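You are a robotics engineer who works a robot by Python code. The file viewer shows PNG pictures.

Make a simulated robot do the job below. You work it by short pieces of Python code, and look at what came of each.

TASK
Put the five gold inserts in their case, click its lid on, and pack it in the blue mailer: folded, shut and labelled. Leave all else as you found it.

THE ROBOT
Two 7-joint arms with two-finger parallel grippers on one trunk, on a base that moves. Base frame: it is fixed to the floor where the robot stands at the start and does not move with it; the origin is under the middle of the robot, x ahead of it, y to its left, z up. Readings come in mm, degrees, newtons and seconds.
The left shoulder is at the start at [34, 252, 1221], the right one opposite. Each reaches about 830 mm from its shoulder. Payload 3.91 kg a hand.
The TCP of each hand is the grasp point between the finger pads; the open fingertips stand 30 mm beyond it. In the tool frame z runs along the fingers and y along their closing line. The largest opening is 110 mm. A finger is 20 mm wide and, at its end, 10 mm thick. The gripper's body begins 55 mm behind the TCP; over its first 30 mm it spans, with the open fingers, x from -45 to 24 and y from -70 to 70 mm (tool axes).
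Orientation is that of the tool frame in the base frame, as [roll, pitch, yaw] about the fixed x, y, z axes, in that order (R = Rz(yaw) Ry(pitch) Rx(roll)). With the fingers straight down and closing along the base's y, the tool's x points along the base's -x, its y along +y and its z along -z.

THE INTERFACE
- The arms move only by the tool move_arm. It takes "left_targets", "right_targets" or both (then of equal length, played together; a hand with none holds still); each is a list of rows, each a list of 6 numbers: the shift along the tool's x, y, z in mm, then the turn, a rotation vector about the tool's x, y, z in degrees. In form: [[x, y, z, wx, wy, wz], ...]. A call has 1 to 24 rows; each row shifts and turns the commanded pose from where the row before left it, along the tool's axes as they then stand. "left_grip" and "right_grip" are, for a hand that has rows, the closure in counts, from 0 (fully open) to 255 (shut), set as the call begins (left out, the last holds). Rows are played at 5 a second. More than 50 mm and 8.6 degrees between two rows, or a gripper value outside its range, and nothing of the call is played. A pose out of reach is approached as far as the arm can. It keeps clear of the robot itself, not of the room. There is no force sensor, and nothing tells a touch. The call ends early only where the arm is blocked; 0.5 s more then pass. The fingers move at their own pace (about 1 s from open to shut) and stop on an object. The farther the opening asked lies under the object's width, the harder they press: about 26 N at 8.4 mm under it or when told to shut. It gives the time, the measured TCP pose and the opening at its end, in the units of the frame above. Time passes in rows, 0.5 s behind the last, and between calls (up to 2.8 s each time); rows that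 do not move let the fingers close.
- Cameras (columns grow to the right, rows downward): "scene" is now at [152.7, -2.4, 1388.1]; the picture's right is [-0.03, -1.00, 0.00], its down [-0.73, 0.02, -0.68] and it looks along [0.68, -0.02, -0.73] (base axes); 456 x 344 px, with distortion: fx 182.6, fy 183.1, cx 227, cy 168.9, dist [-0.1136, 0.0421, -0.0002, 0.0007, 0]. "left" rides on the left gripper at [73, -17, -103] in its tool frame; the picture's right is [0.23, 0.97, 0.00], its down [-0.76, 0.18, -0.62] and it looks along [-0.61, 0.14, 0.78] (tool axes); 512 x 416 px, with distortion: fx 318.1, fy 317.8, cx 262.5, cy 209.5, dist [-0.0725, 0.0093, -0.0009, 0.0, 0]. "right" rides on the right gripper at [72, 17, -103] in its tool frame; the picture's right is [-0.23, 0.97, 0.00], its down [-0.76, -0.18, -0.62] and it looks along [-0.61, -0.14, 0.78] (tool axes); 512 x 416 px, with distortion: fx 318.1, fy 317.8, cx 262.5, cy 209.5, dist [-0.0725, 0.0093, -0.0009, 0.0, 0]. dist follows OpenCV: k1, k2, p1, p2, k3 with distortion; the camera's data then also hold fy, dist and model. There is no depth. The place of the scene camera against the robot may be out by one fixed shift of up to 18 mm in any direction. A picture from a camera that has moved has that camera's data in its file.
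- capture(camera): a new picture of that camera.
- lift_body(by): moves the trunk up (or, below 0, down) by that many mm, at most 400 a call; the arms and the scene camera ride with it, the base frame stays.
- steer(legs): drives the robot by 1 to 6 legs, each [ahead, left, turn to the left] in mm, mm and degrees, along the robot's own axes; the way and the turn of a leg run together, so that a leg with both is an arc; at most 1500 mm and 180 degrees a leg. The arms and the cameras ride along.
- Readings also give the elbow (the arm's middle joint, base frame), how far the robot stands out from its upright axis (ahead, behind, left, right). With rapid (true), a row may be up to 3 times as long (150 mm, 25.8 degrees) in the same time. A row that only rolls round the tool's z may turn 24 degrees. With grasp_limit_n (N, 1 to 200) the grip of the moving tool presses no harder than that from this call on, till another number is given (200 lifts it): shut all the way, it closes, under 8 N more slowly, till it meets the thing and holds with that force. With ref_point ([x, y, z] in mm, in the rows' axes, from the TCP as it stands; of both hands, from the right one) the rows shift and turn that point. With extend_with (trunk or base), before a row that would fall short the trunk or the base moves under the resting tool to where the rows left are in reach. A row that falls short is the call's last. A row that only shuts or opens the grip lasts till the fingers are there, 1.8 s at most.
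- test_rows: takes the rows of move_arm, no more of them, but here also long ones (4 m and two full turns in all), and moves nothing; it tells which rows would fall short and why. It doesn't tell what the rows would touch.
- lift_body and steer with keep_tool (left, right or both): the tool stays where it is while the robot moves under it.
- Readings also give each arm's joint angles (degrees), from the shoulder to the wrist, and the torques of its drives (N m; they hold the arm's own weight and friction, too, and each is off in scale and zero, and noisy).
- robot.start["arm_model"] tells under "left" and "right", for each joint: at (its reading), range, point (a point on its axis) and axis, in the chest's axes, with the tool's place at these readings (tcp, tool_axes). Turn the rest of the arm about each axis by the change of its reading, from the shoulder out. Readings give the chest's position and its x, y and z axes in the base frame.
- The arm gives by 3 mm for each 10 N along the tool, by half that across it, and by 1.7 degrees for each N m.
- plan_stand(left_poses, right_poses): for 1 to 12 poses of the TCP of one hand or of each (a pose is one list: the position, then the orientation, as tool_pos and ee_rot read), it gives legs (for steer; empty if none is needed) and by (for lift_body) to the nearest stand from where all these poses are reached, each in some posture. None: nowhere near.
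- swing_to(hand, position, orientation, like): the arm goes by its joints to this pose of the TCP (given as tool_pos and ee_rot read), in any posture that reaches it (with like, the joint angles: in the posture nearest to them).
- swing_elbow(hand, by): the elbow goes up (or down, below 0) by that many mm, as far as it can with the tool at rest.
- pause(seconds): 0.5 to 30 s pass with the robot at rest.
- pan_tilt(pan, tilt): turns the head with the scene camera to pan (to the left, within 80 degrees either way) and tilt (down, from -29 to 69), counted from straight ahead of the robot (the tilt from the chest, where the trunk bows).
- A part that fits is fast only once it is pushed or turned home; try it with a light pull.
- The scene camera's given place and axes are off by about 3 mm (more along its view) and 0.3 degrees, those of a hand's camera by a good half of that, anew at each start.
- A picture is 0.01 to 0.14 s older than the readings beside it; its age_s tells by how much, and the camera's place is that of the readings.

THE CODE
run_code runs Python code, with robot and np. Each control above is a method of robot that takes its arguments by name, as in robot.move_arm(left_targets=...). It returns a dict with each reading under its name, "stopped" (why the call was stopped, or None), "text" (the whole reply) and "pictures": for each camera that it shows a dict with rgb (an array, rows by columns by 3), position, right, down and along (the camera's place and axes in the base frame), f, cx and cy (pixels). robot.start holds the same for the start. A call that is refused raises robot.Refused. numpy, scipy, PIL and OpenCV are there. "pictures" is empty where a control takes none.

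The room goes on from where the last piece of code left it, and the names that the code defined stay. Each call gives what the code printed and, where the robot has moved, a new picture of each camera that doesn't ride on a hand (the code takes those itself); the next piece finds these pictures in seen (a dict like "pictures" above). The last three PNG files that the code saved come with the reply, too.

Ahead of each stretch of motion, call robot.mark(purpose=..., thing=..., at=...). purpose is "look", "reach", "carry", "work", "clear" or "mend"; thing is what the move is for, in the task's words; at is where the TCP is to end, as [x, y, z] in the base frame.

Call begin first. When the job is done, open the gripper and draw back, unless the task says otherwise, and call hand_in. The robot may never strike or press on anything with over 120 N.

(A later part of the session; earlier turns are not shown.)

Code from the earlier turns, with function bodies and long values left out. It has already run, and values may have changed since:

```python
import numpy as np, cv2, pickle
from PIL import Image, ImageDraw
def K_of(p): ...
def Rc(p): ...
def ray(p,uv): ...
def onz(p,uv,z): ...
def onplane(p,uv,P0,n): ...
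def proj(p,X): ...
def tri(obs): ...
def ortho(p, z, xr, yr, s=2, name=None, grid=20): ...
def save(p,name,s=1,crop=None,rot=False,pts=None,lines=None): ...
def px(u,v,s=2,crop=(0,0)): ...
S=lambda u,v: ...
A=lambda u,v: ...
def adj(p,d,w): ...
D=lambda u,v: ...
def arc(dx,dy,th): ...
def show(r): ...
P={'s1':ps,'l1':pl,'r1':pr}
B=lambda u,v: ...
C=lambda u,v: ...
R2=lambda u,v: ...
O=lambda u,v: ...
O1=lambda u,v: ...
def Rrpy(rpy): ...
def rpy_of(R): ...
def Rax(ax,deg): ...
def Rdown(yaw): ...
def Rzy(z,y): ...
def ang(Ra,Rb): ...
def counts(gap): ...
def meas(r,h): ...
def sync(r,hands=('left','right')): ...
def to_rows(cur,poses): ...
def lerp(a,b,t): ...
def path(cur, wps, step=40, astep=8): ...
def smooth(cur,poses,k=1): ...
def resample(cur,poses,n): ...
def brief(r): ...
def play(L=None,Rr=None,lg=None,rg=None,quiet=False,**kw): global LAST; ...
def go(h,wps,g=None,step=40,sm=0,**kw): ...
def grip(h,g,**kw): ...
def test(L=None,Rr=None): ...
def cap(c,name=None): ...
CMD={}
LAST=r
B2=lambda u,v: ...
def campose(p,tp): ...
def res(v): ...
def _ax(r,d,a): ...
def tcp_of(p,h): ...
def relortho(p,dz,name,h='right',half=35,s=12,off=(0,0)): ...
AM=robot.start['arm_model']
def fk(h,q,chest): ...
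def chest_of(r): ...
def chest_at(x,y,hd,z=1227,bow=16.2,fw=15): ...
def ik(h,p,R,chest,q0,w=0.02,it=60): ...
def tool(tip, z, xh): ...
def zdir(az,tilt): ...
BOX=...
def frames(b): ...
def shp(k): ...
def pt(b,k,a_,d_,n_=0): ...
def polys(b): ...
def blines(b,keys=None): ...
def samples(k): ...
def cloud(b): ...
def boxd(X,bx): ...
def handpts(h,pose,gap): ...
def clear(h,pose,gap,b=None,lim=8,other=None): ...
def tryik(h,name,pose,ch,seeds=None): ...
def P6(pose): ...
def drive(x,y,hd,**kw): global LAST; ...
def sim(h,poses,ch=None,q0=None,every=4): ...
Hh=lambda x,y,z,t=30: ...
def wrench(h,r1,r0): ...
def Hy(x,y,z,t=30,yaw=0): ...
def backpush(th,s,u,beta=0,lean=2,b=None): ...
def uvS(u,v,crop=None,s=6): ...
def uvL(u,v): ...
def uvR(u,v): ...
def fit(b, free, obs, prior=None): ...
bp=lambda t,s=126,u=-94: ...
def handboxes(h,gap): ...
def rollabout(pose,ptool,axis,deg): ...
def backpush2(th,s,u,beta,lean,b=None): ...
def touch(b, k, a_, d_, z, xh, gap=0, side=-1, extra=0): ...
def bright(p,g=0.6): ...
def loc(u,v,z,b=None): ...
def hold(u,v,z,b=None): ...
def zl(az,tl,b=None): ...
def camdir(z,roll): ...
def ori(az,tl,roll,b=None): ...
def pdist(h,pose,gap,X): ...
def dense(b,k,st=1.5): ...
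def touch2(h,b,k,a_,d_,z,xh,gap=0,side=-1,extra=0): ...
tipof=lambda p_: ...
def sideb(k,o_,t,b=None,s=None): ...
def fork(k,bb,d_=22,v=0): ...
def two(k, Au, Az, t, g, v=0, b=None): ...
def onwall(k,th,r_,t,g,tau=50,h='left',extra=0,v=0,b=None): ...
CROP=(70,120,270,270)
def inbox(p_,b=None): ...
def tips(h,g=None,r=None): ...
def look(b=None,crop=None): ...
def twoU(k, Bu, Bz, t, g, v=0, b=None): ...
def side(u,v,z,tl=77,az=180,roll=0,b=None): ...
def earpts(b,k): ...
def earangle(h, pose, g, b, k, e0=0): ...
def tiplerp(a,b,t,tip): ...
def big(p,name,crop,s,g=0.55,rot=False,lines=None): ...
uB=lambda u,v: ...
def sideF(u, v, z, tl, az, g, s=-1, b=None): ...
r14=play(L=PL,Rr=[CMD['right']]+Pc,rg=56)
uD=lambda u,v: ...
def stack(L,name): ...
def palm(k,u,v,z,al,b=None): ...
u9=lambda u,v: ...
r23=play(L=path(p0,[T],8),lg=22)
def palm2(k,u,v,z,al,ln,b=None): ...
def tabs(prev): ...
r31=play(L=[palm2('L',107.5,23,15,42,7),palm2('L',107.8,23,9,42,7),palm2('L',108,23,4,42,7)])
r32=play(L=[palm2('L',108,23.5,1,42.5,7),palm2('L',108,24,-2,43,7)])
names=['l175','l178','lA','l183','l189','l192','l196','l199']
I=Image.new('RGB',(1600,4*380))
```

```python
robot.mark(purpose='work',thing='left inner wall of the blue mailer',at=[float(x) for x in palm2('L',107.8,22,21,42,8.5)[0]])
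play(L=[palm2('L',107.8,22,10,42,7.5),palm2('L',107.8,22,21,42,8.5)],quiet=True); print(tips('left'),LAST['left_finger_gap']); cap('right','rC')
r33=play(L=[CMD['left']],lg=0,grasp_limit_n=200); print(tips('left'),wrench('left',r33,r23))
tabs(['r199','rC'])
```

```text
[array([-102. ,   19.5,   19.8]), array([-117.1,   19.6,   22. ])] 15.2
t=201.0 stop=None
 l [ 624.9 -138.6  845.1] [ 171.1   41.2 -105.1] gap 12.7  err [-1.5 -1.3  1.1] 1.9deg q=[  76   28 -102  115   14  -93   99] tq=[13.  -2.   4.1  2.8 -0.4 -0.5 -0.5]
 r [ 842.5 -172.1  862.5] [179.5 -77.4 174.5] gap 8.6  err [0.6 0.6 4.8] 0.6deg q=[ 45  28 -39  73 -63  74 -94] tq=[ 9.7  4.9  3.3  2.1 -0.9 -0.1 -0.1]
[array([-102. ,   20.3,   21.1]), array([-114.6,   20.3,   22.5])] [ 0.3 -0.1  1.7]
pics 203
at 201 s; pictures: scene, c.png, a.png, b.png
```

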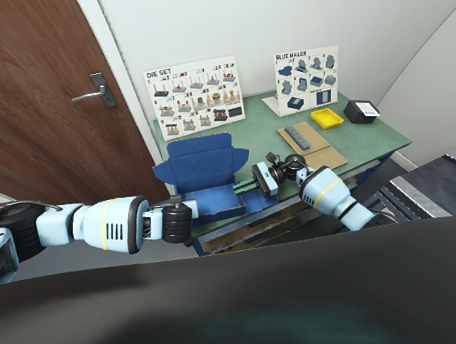

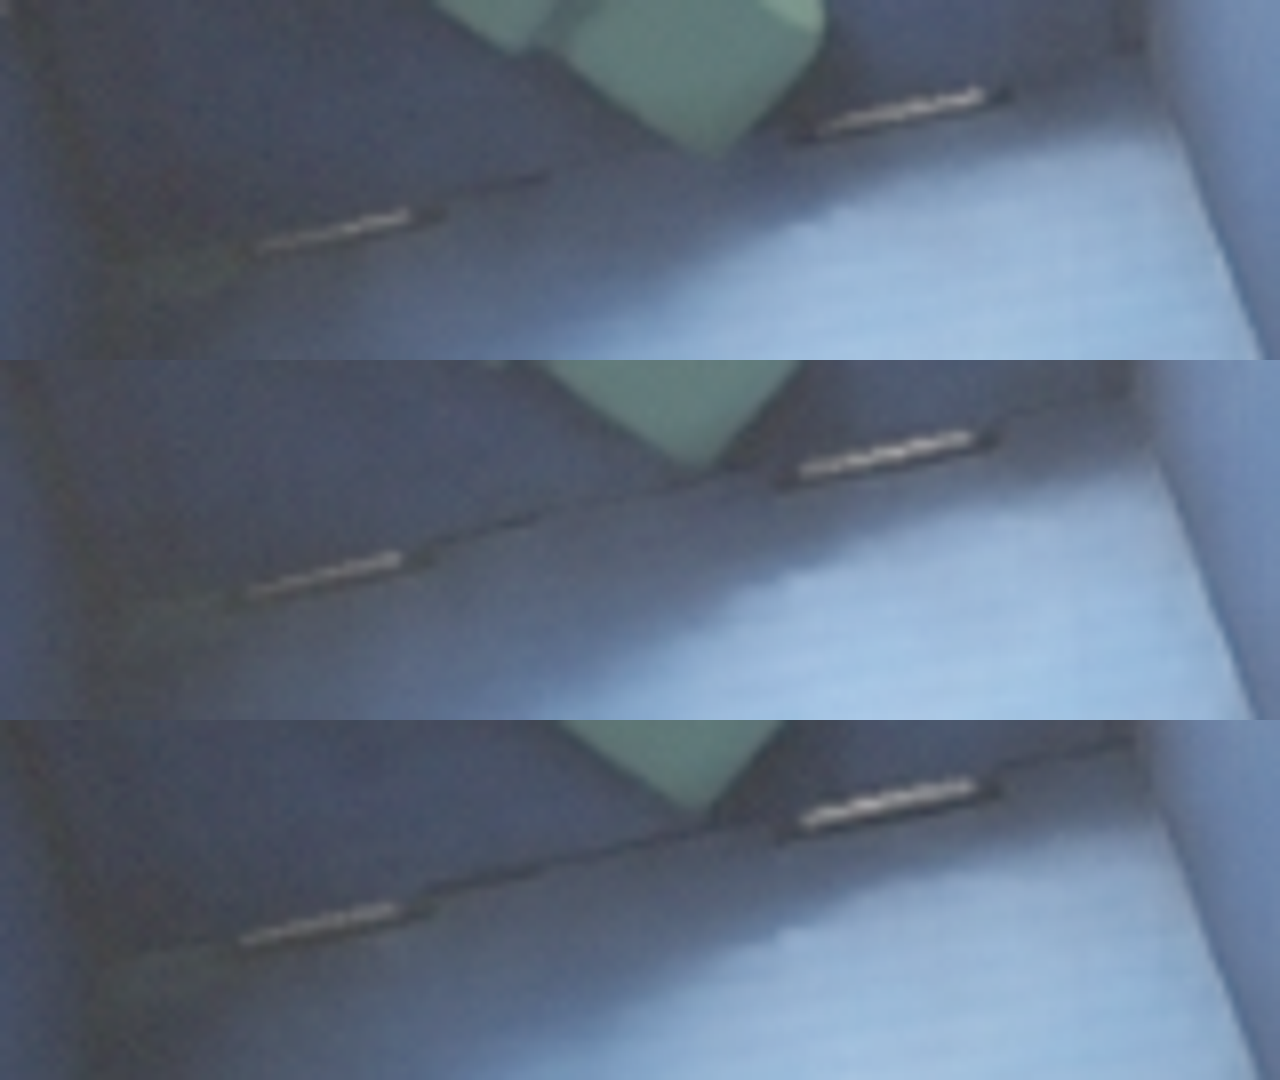

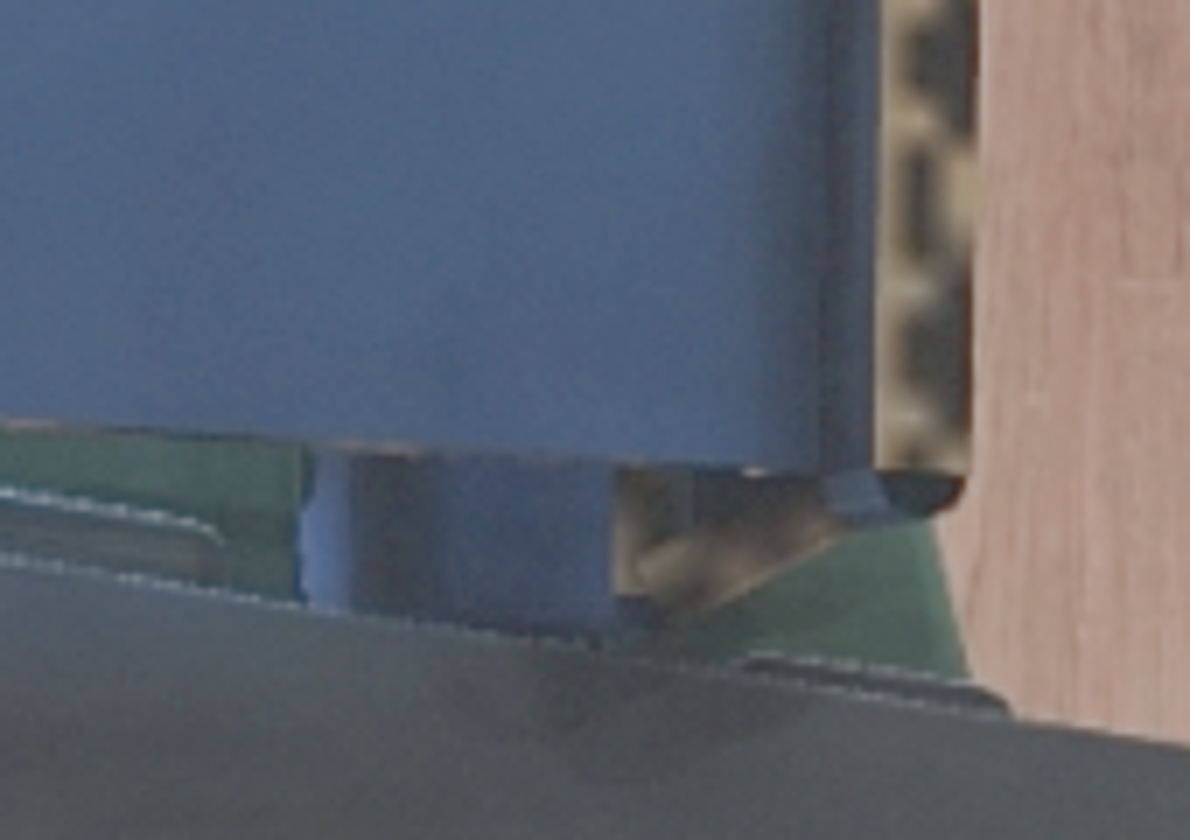

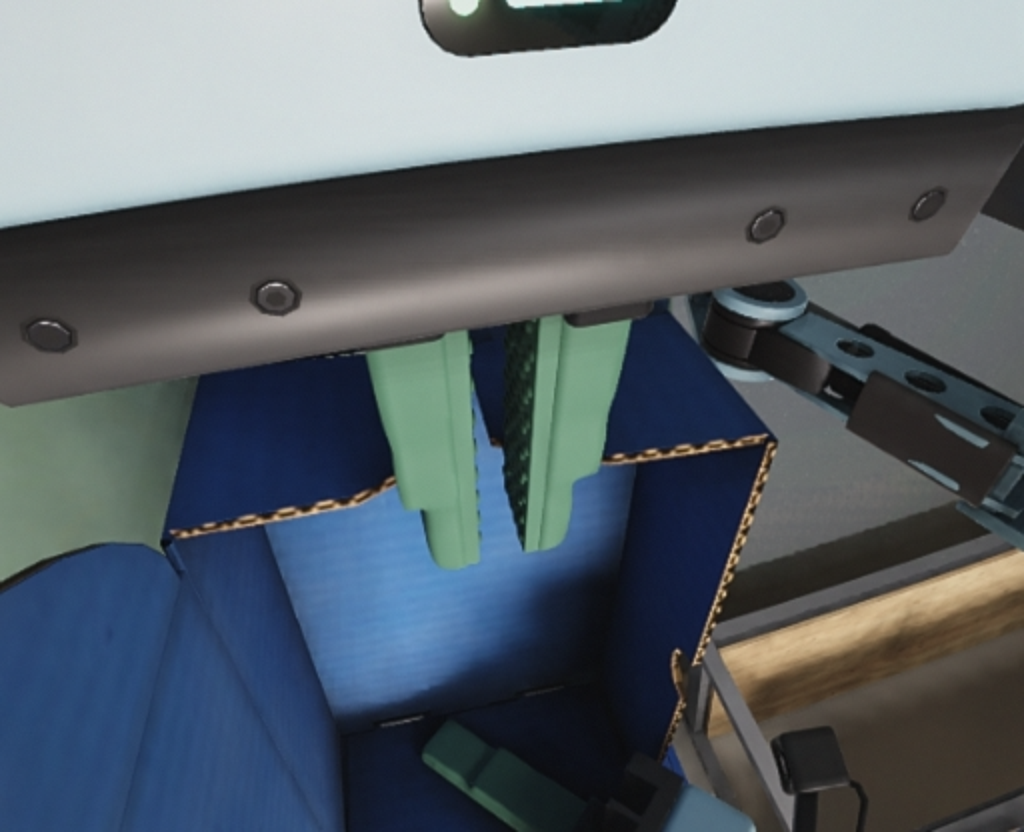

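```python
robot.mark(purpose='work',thing='left inner wall of the blue mailer',at=[float(x) for x in palm2('L',107.8,21,6,42,7)[0]])
Rn=(CMD['right'][0]+[0,0,5],CMD['right'][1])
play(L=[palm2('L',107.8,21,20,42,7)],lg=0,grasp_limit_n=5,quiet=True)
r34=play(Rr=[Rn],rg=13.5,quiet=True); print(tips('right'),wrench('right',r34,r14)); cap('right','rD'); cap('left','lD')
r35=play(L=[palm2('L',107.8,21,15,42,7),palm2('L',107.8,21,10,42,7),palm2('L',107.8,21,6,42,7)]); print(tips('left'),wrench('left',r35,r23))
tabs(['r199','rD'])
```

```text
[array([84.9, -5.9, 56.5]), array([84.4,  6.5, 56.5])] [-0.4  1.1  2.9]
t=203.7 stop=None
 l [ 624.4 -139.8  837.9] [ 171.6   40.5 -104.3] gap 14.7  err [-1.3 -1.6  8.8] 1.4deg q=[  76   28 -102  114   15  -92  100] tq=[ 6.2  0.2 -0.3 -0.8  1.   1.1 -0.3]
 r [ 842.  -171.8  864.9] [179.7 -77.3 173.6] gap 12.8  err [0.1 0.9 2.2] 0.4deg q=[ 44  28 -39  74 -63  74 -93] tq=[10.9  4.9  4.1  4.   0.1  0.5 -0. ]
[array([-101.4,   18.7,   13.5]), array([-116. ,   18.7,   15.1])] [-4.4 -7.2 23.4]
pics 208
at 204 s; pictures: scene, c.png, a.png, b.png
```

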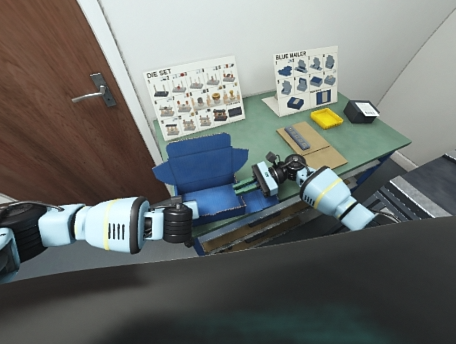

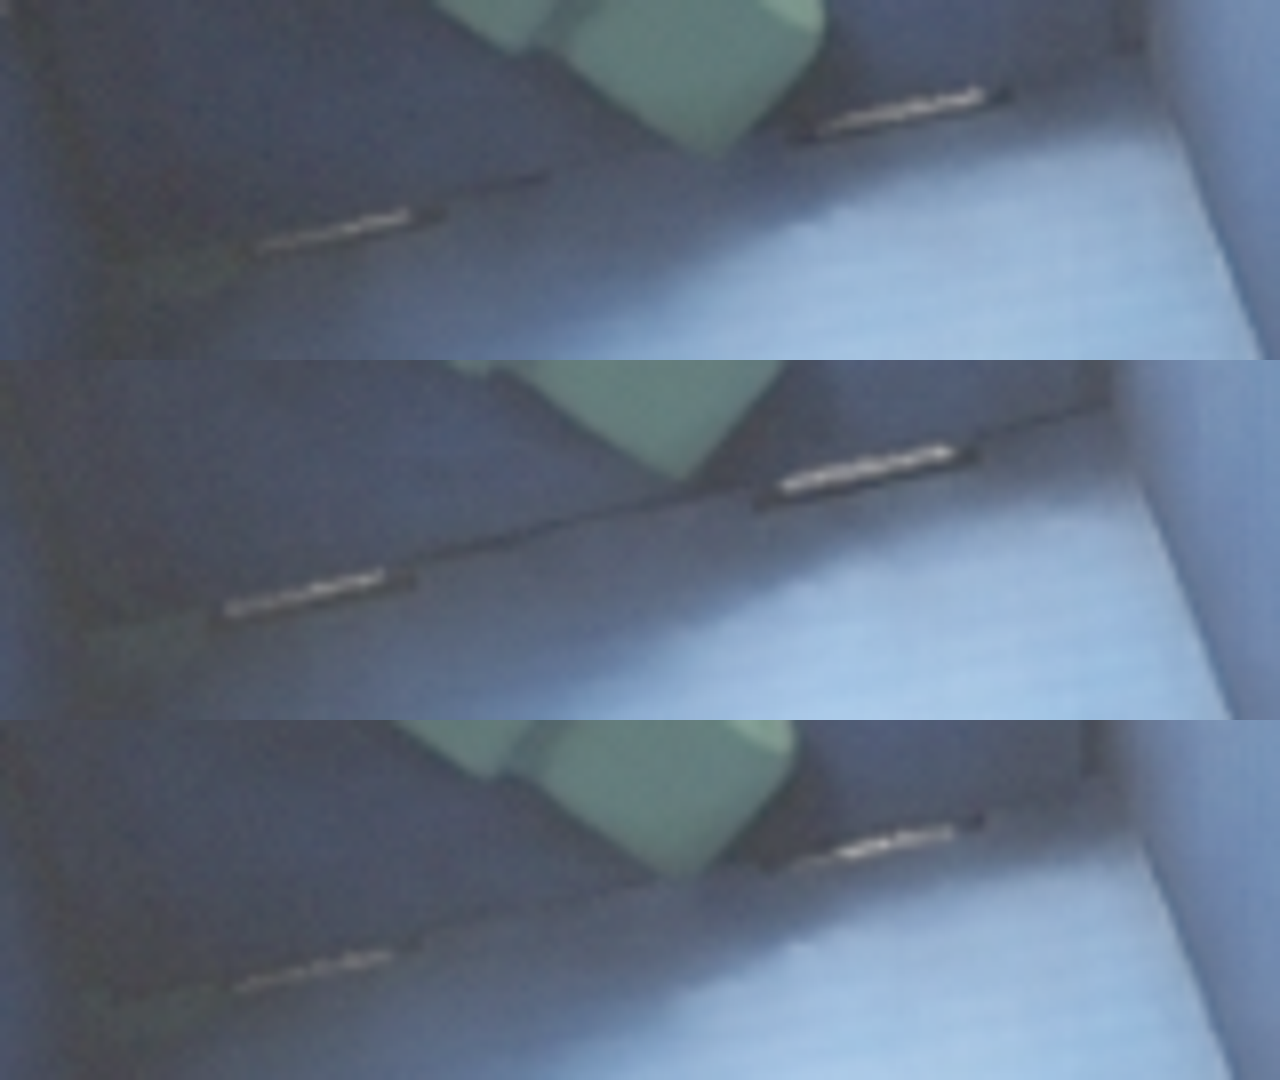

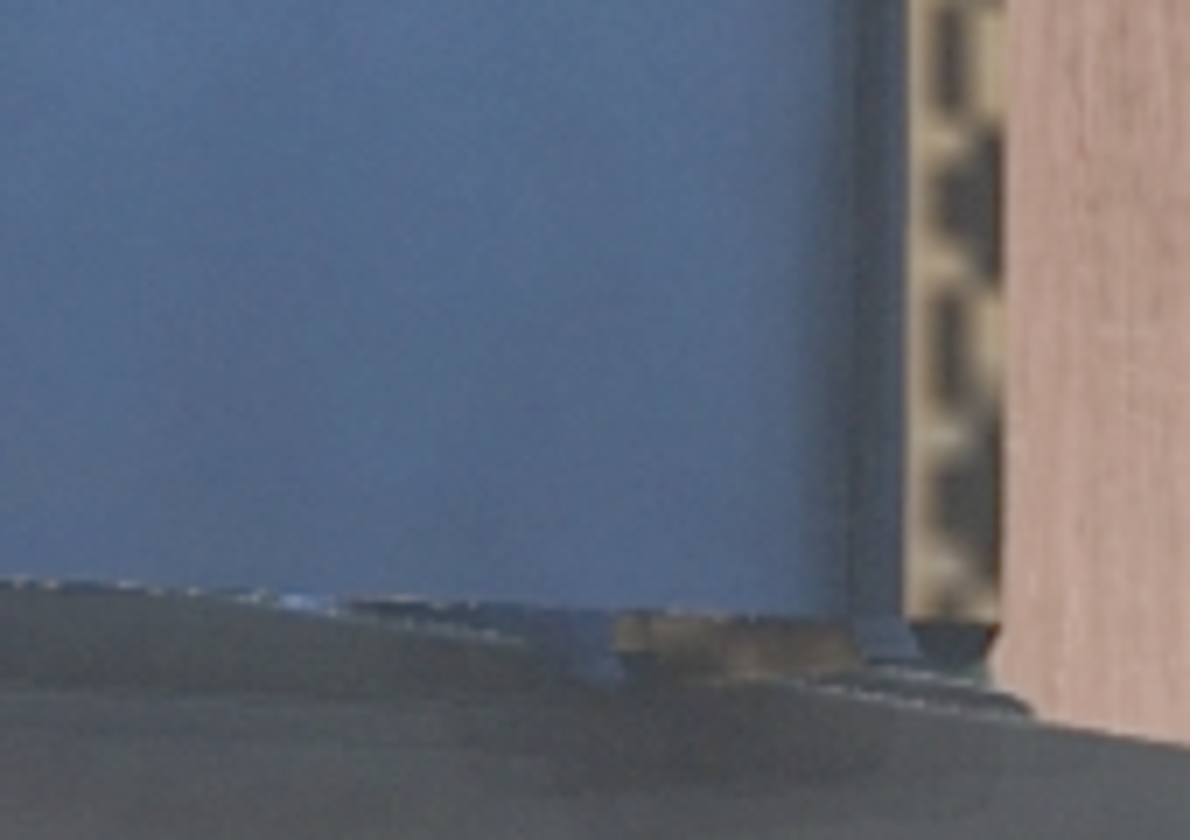

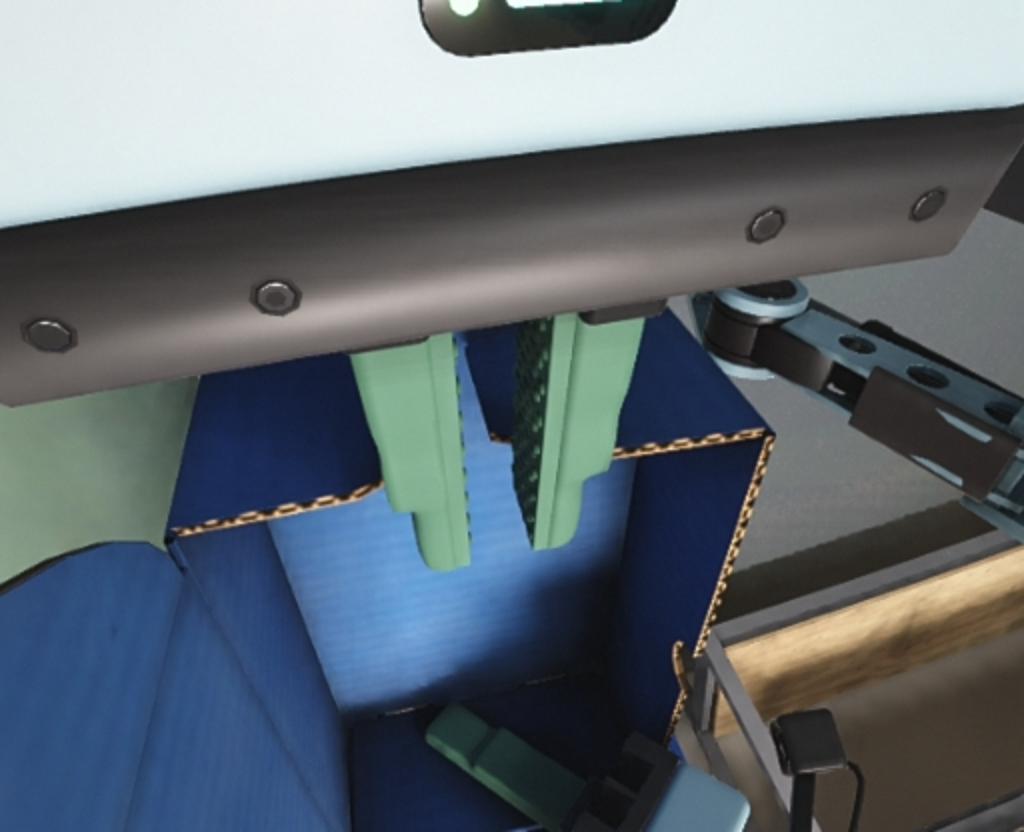

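```python
r36=play(L=[palm2('L',107.8,21,2.5,42,7)],quiet=True); print(tips('left'),wrench('left',r36,r23)); cap('right','rE')
r37=play(L=[palm2('L',107,21,10,42,6),palm2('L',105.5,21,20,40,3),palm2('L',105,20,24,38,0)],lg=26,grasp_limit_n=200); print(tips('left'))
tabs(['r208','rE'])
```

```text
[array([-101.2,   17.6,   12.7]), array([-115.8,   17.6,   14.3])] [-5.1 -6.  26.5]
t=205.7 stop=None
 l [ 624.9 -138.5  846.9] [179.7  38.2 -99.1] gap 25.6  err [-1.  -0.9 -1.7] 0.3deg q=[ 76  32 -99 117  17 -87 101] tq=[14.2 -1.3  5.   3.3 -0.7  0.1 -0.1]
 r [ 841.9 -172.8  865.3] [-179.8  -77.   173.4] gap 13.3  err [-0.  -0.1  2.6] 0.1deg q=[ 44  28 -39  74 -63  74 -93] tq=[12.6  4.2  5.2  3.7  0.4 -0.2 -0.1]
[array([-93.1,  19. ,  22.3]), array([-118.7,   19. ,   22.4])]
pics 212
at 206 s; pictures: scene, c.png, a.png, b.png
```

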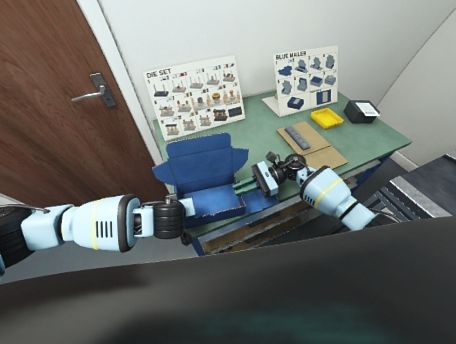

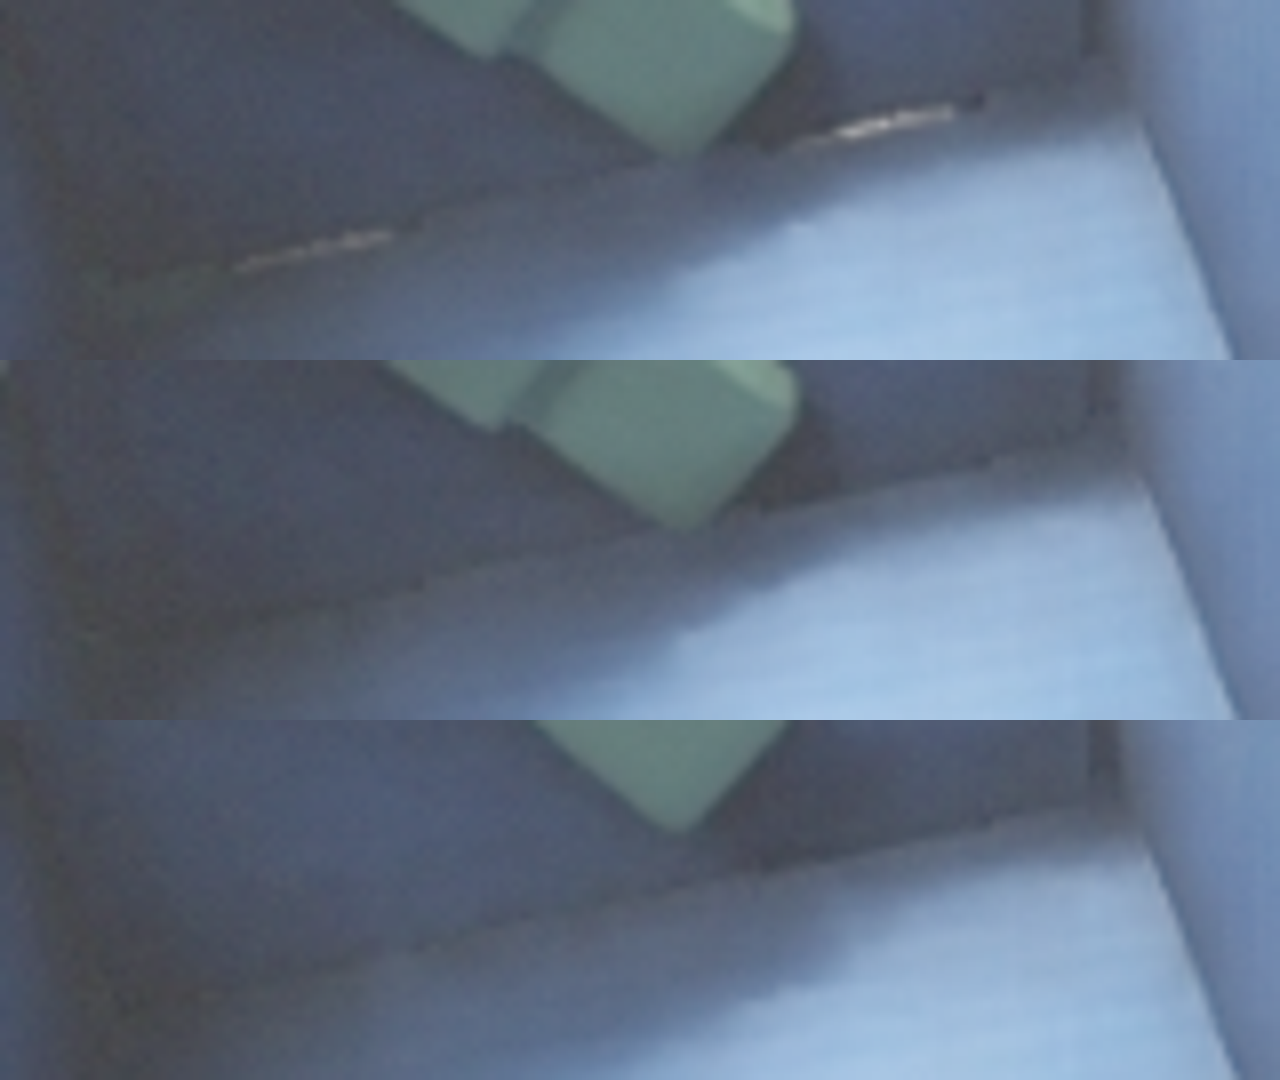

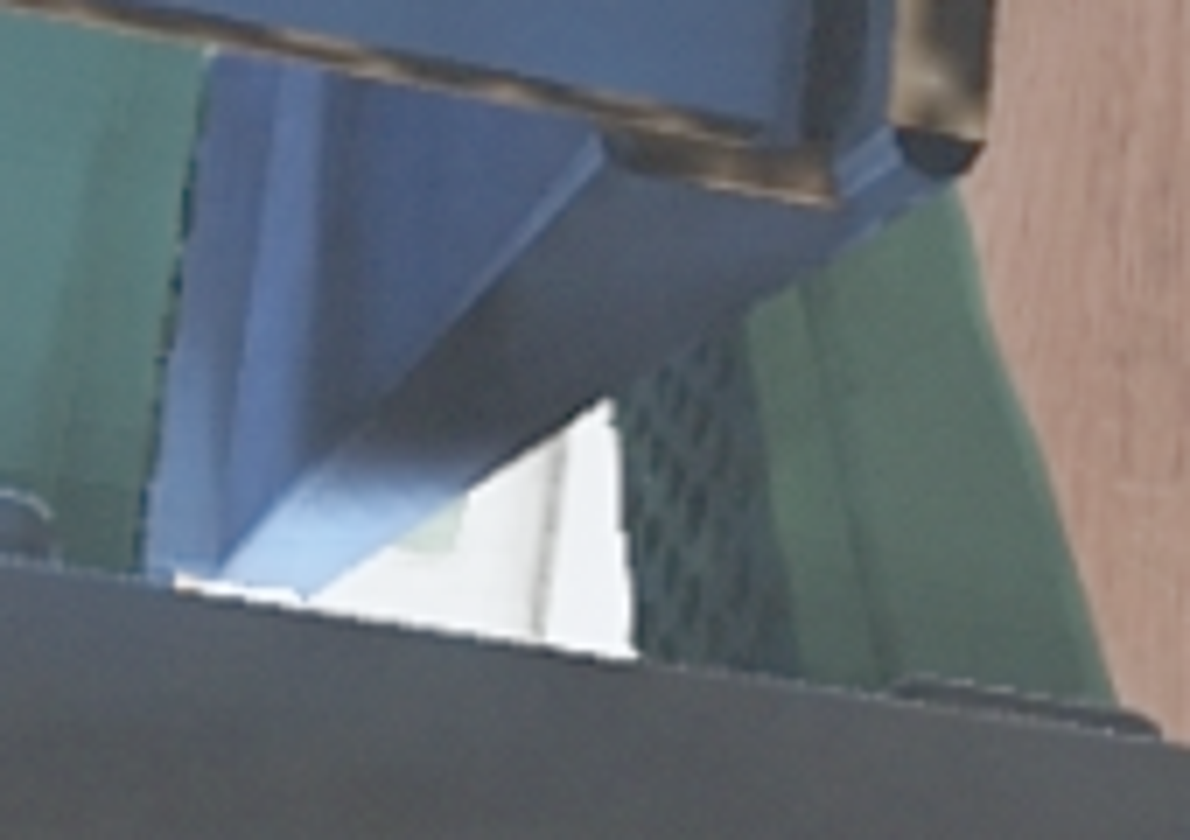

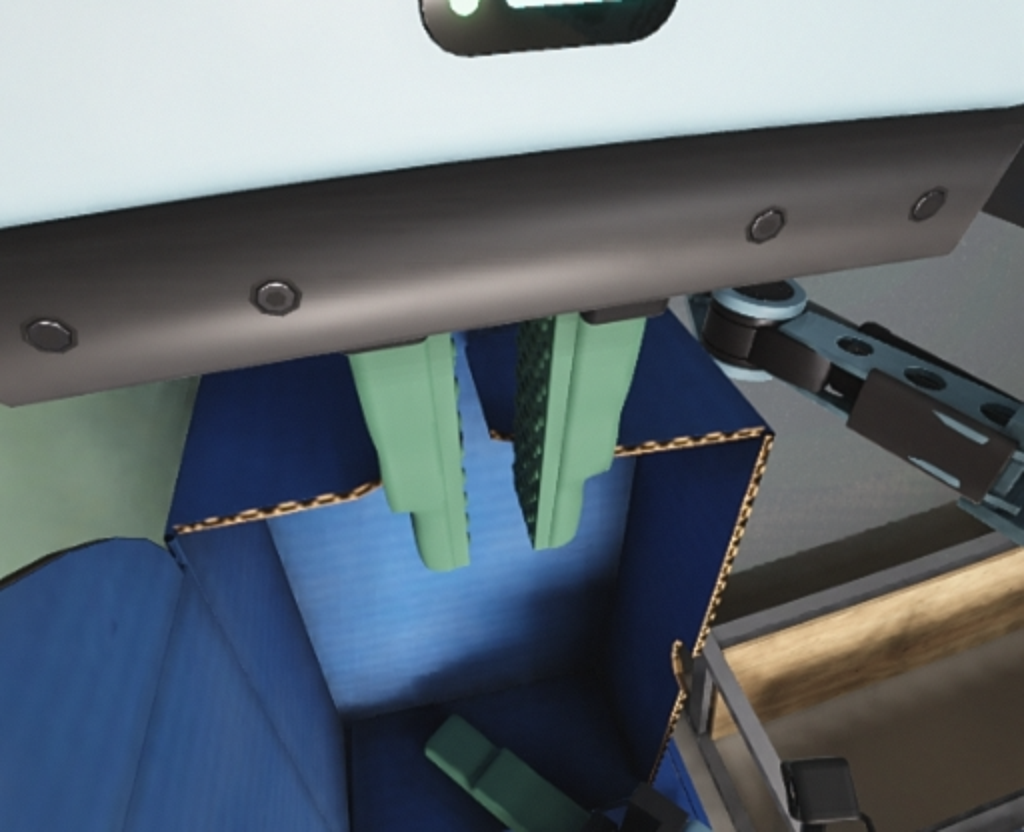

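```python
m=meas(r36,'left'); 
obs=[('s212','lid',-97.5,130,uvS(*q)) for q in[]]
save(P['s212'],'a.png',6,CROP,lines=blines(dict(BOX,oL=90,sL=90,iL=90,front=91,back=88.5)))
save(P['r212'],'b.png',2,rot=True,lines=blines(dict(BOX,oL=90,sL=90,iL=90,front=91,back=88.5)))
BOX.update(oL=90,sL=90,iL=90,front=90,back=88.5,earFL=90,earBL=90)
q0=LAST['right_joint angles']
p1=two('R',225,30,62,10)
print('go'); q=sim('right',path(CMD['right'],[side(100,0,85),side(200,-10,90),p1],45,8),every=4)
print('raise'); q=sim('right',path(p1,[two('R',190,75,75,54),two('R',111,52,84,54)],45,8),q0=q,every=2)
print('roll'); q=sim('right',path(two('R',111,52,84,54),[two('R',111,50,30,54),two('R',114,24,0,35)],45,8),q0=q,every=3)
print('palm'); q=sim('right',path(two('R',114,24,0,35),[palm2('R',107.8,21,15,42,7)],45,8),q0=q,every=2)
```

```text
go
   0 [ 44  32 -38  81 -61  71 -89] el [1073 -509  973] 
   4 [  45   41  -36   74  -54   81 -103] el [1112 -527 1002] 
   8 [  47   40  -38   71  -59   84 -133] el [1109 -516 1004] 
   12 [  46   39  -35   71  -67   84 -162] el [1104 -516  999] 
   15 [  41   32  -19   72  -82   90 -170] el [1073 -519  969] 
raise
   0 [  39   28  -13   75  -81   94 -170] el [1056 -517  957] 
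   2 [  37   19   -7   76  -80   95 -170] el [1009 -510  933] 
   3 [  35   12   -6   74  -82   94 -170] el [ 975 -504  922] 
roll
   0 [  36   16  -11   79  -86   91 -170] el [ 991 -509  926] 
   3 [  43   27  -31   92  -95   80 -157] el [1050 -498  961] 
   6 [  60   32  -54   99 -106   79 -136] el [1081 -449 1017] 
   9 [  75   28  -78   96 -113   83 -121] el [1069 -392 1067] 
   10 [  80   24  -85   94 -114   85 -117] el [1056 -371 1082] 
palm
   0 [  82   26  -91   99 -120   81 -111] el [1065 -372 1093] 
   2 [  85   28 -100  106 -136   76  -99] el [1073 -373 1104] 
   4 [  86   27 -108  111 -154   77  -88] el [1072 -373 1104] 
   5 [  88   26 -115  111 -162   78  -80] el [1067 -366 1110]
at 206 s; pictures: a.png, b.png
```

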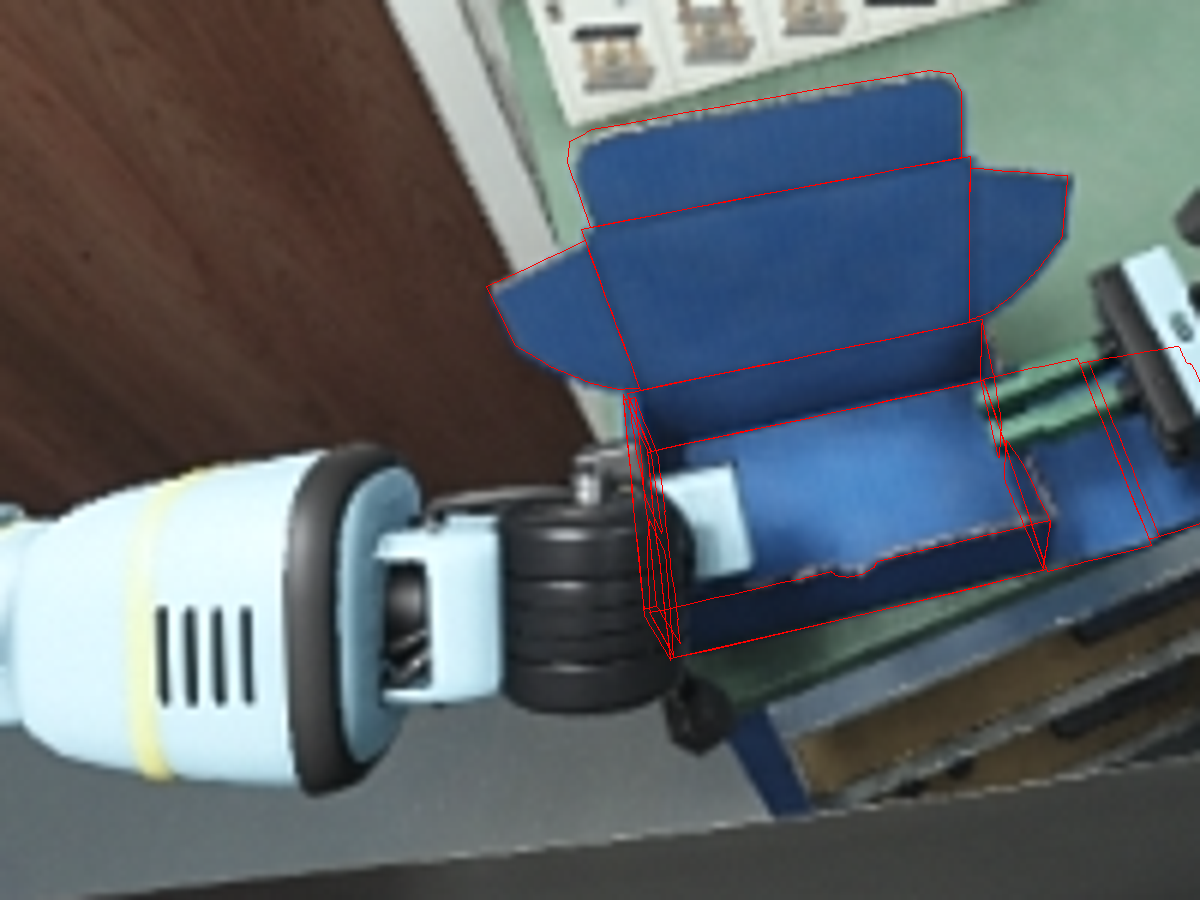

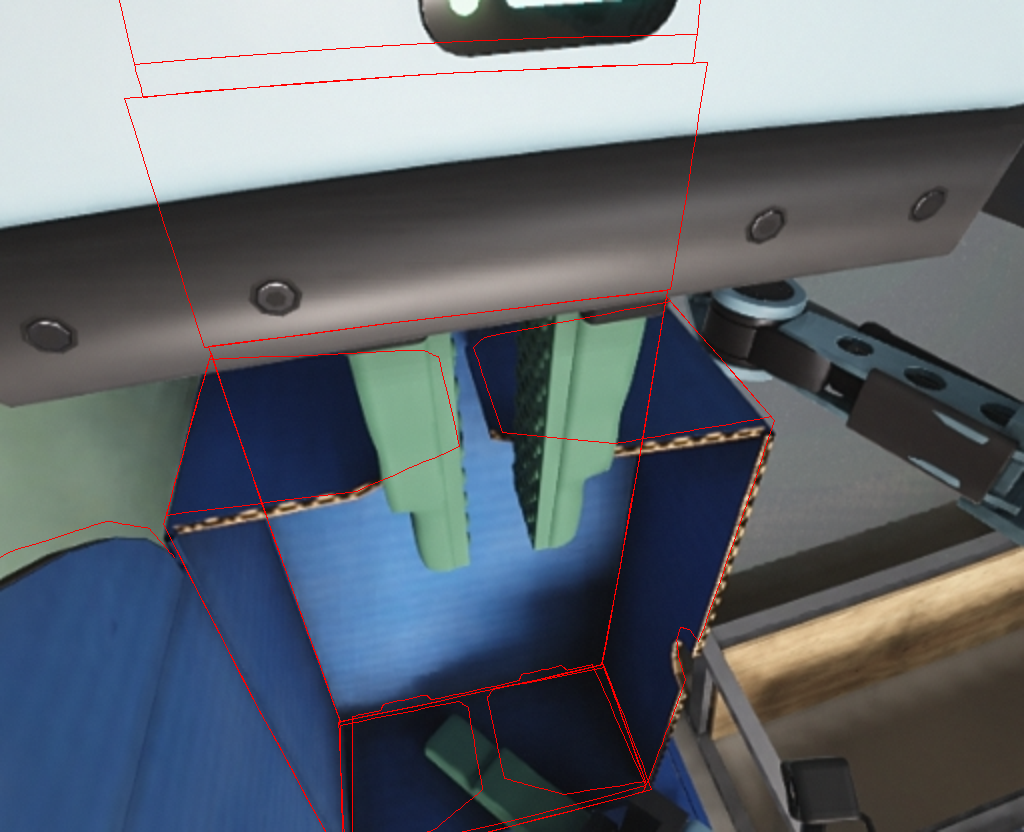

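```python
ch=chest_of(LAST); rgR=np.array(AM['right']['range']); rgL=np.array(AM['left']['range'])
def run_ik(h,poses,q0,ch=None):
    ch=ch or chest_of(LAST); q=np.array(q0,float); Q=[]; E=0
    for p_ in poses:
        q,e,a,el=ik(h,p_[0],p_[1],ch,q,it=14); Q.append(q); E=max(E,e,a*3)
    return np.array(Q),E
def rolled(p_,deg,g=0,s=0):
    # roll about the tool's z through the tip
    return rollabout(p_,[0,0,30],p_[1][:,2],deg)
for dx,dy,yw in((0,0,-8.9),(0,15,-20),(30,15,-20),(40,20,-8.9),(0,15,3),(60,25,-20)):
    b=dict(BOX,x=BOX['x']+dx,y=BOX['y']+dy,yaw=yw)
    W=[side(200,0,90,b=b),two('R',111,52,75,54,0,b),two('R',111,50,30,54,0,b),two('R',114,24,0,35,0,b),palm2('R',107.8,21,15,42,7,b)]
    q=LAST['right_joint angles']; c=CMD['right']; out=[]
    for w in W:
        Q,E=run_ik('right',path(c,[w],60,12),q); q=Q[-1]; c=w; out.append('%s%s'%(np.round(q[[2,3,4,5,6]]).astype(int),'ERR%.0f'%E if E>3 else ''))
    print(dx,dy,yw,*out)
```

```text
0 0 -8.9 [-36  72 -54  81 -96] [ -23   81  -76   81 -170]ERR12 [ -54   99 -106   79 -136] [ -83   94 -116   87 -118] [-113  111 -162   79  -82]ERR5
0 15 -20 [-28  89 -55  66 -90] [ -22   92  -78   67 -168] [ -54  104 -112   76 -122] [ -81   94 -117   88 -106] [-114  109 -159   87  -72]
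30 15 -20 [-28  84 -52  69 -93] [ -19   89  -76   71 -170] [ -51  103 -110   76 -126] [ -79   95 -117   88 -110] [-111  111 -161   85  -76]
40 20 -8.9 [ -37   59  -53   88 -100] [ -19   71  -77   88 -170]ERR24 [ -51   92 -103   81 -143] [ -81   89 -115   86 -125] [-108  109 -162   73  -89]ERR7
0 15 3 [ -47   33  -57  102 -110] [ -23   56  -80   97 -170]ERR44 [ -56   84 -100   84 -153]ERR23 [ -85   85 -112   84 -134] [-106  106 -162   65  -98]ERR7
60 25 -20 [-28  77 -51  74 -95] [ -15   84  -76   76 -170]ERR7 [ -48   99 -108   78 -132] [ -77   93 -117   88 -115] [-108  110 -162   82  -80]
at 206 s; pictures: none, as the robot has not moved
```

```python
T=palm2('L',104.6,20,24,38,0)
robot.mark(purpose='reach',thing='left wall of the blue mailer (as a handle)',at=[float(x) for x in T[0]])
r38=play(L=[T,T],lg=0,quiet=True); print(tips('left'),r38['left_finger_gap'],meas(r38,'left')[0]-T[0])
def Tbox(b):
    o,U,V,N=frames(b)['base']; return o,np.c_[U,V,N]
def carry(pose,b0_,b1_):
    o0,R0=Tbox(b0_); o1,R1=Tbox(b1_); Q=R1@R0.T; return (o1+Q@(pose[0]-o0),Q@pose[1])
def about(b,u,v,**kw):
    # new box pose with changed angles, keeping the point (u,v,0) where it is (plus dx,dy,dz)
    d=np.array([kw.pop(k,0) for k in('dx','dy','dz')],float); b1=dict(b,**kw); e=loc(u,v,0,b)+d-loc(u,v,0,b1)
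    b1['x']+=e[0]; b1['y']+=e[1]; b1['z']+=e[2]; return b1
B0=dict(BOX); B0['x']-=1.0
Bf=about(B0,-108,0,yaw=-20,dx=12,dy=32); Bt=about(Bf,-108,0,ry=-9,dz=2)
print({k:round(Bf[k],1) for k in('x','y','yaw','z')},[np.round(loc(u,v,0,Bf)) for u,v in((107,-67),(107,-45),(-108,-67),(-108,67))],np.round(pt(Bt,'iR',0,64)))
HL=CMD['left']
Wr=[side(95,0,75,b=B0),side(150,-8,100,75,b=B0),side(235,0,95,72,b=Bf),side(272,0,45,70,b=Bf),side(258,0,24,70,b=Bf)]
Pr=smooth(CMD['right'],path(CMD['right'],Wr,45),1)
n=len(Pr); print(n)
def bl(b0_,b1_,t): return {k:b0_.get(k,0)*(1-t)+b1_.get(k,0)*t for k in set(b0_)|set(b1_)}
Bs=[bl(B0,Bt,float(np.clip((i-1)/(n-3),0,1))) for i in range(n)]
PL=[carry(HL,B0,b) for b in Bs]
for p_,b in zip(Pr,Bs): print(inbox(tipof(p_),b),clear('right',p_,40,b,10))
test(L=PL,Rr=Pr)
```

```text
[array([-101.6,   19.3,   22.4]), array([-110.6,   19.3,   22.5])] 9.0 [-1.5 -0.6 -1.6]
{'x': np.float64(735.2), 'y': np.float64(-143.6), 'yaw': -20, 'z': np.float64(0.0)} [array([ 813., -243.,  801.]), array([ 820., -222.,  801.]), array([ 611., -170.,  801.]), array([657., -44., 801.])] [ 958. -225.  858.]
8
[99.5 -1.2 73.1] ['earFR:tip- 5', 'earBR:tip+ 5']
[122.5  -4.   87.5] []
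[156.2  -6.7  87.6] []
[197.8 -10.6  77.7] []
[236.3 -11.5  56. ] []
[259.8  -7.2  22.5] []
[266.2  -0.  -14.7] []
[256.9  -0.  -35.5] []
every row is in reach
at 206 s; pictures: scene
```

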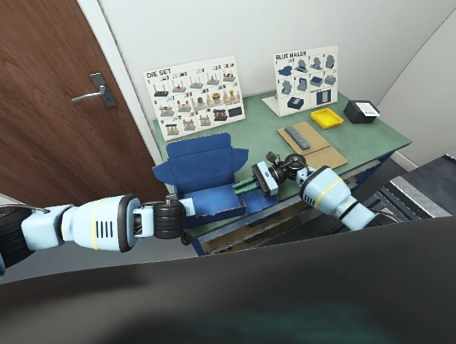

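```python
B0=dict(BOX); B0['x']-=1.8
Bf=about(B0,-108,0,yaw=-20,dx=20,dy=32); Bt=about(Bf,-108,0,ry=-9,dz=2)
Wr=[side(92,0,72,b=B0),side(150,-8,100,75,b=B0),side(235,0,98,72,b=Bf),side(275,0,50,70,b=Bf),side(258,0,25,70,b=Bf)]
Pr=smooth(CMD['right'],path(CMD['right'],Wr,40),1); n=len(Pr)
Bs=[bl(B0,Bt,float(np.clip((i-1)/(n-2),0,1))) for i in range(n)]
PL=smooth(HL,[carry(HL,B0,b) for b in Bs],1)
print(n,[clear('right',p_,13,b,10) for p_,b in zip(Pr,Bs)])
robot.mark(purpose='reach',thing='right side flap of the blue mailer',at=[float(x) for x in Pr[-1][0]])
r39=play(L=PL,Rr=Pr)
CROP=(110,120,310,270); k=look(Bt)
```

```text
9 [['earFR:tip- 8', 'earBR:tip+ 9'], [], [], [], [], [], [], [], []]
t=209.1 stop=None
 l [ 640.  -104.   848.8] [-169.    37.3 -103.4] gap 9.0  err [ 0.7  0.1 -2.1] 0.4deg q=[ 78  37 -98 113  19 -64  93] tq=[14.8 -0.8  6.8  3.5 -0.6  0.2 -0.1]
 r [1010.4 -240.6  839.9] [-179.8  -70.   159.9] gap 13.6  err [-0.9  0.9  3.6] 0.1deg q=[ 32  46 -28  76 -57  73 -99] tq=[ 9.9 11.3  6.6  4.   1.   0.1 -0. ]
pics 215
at 209 s; pictures: scene, a.png, b.png, c.png
```

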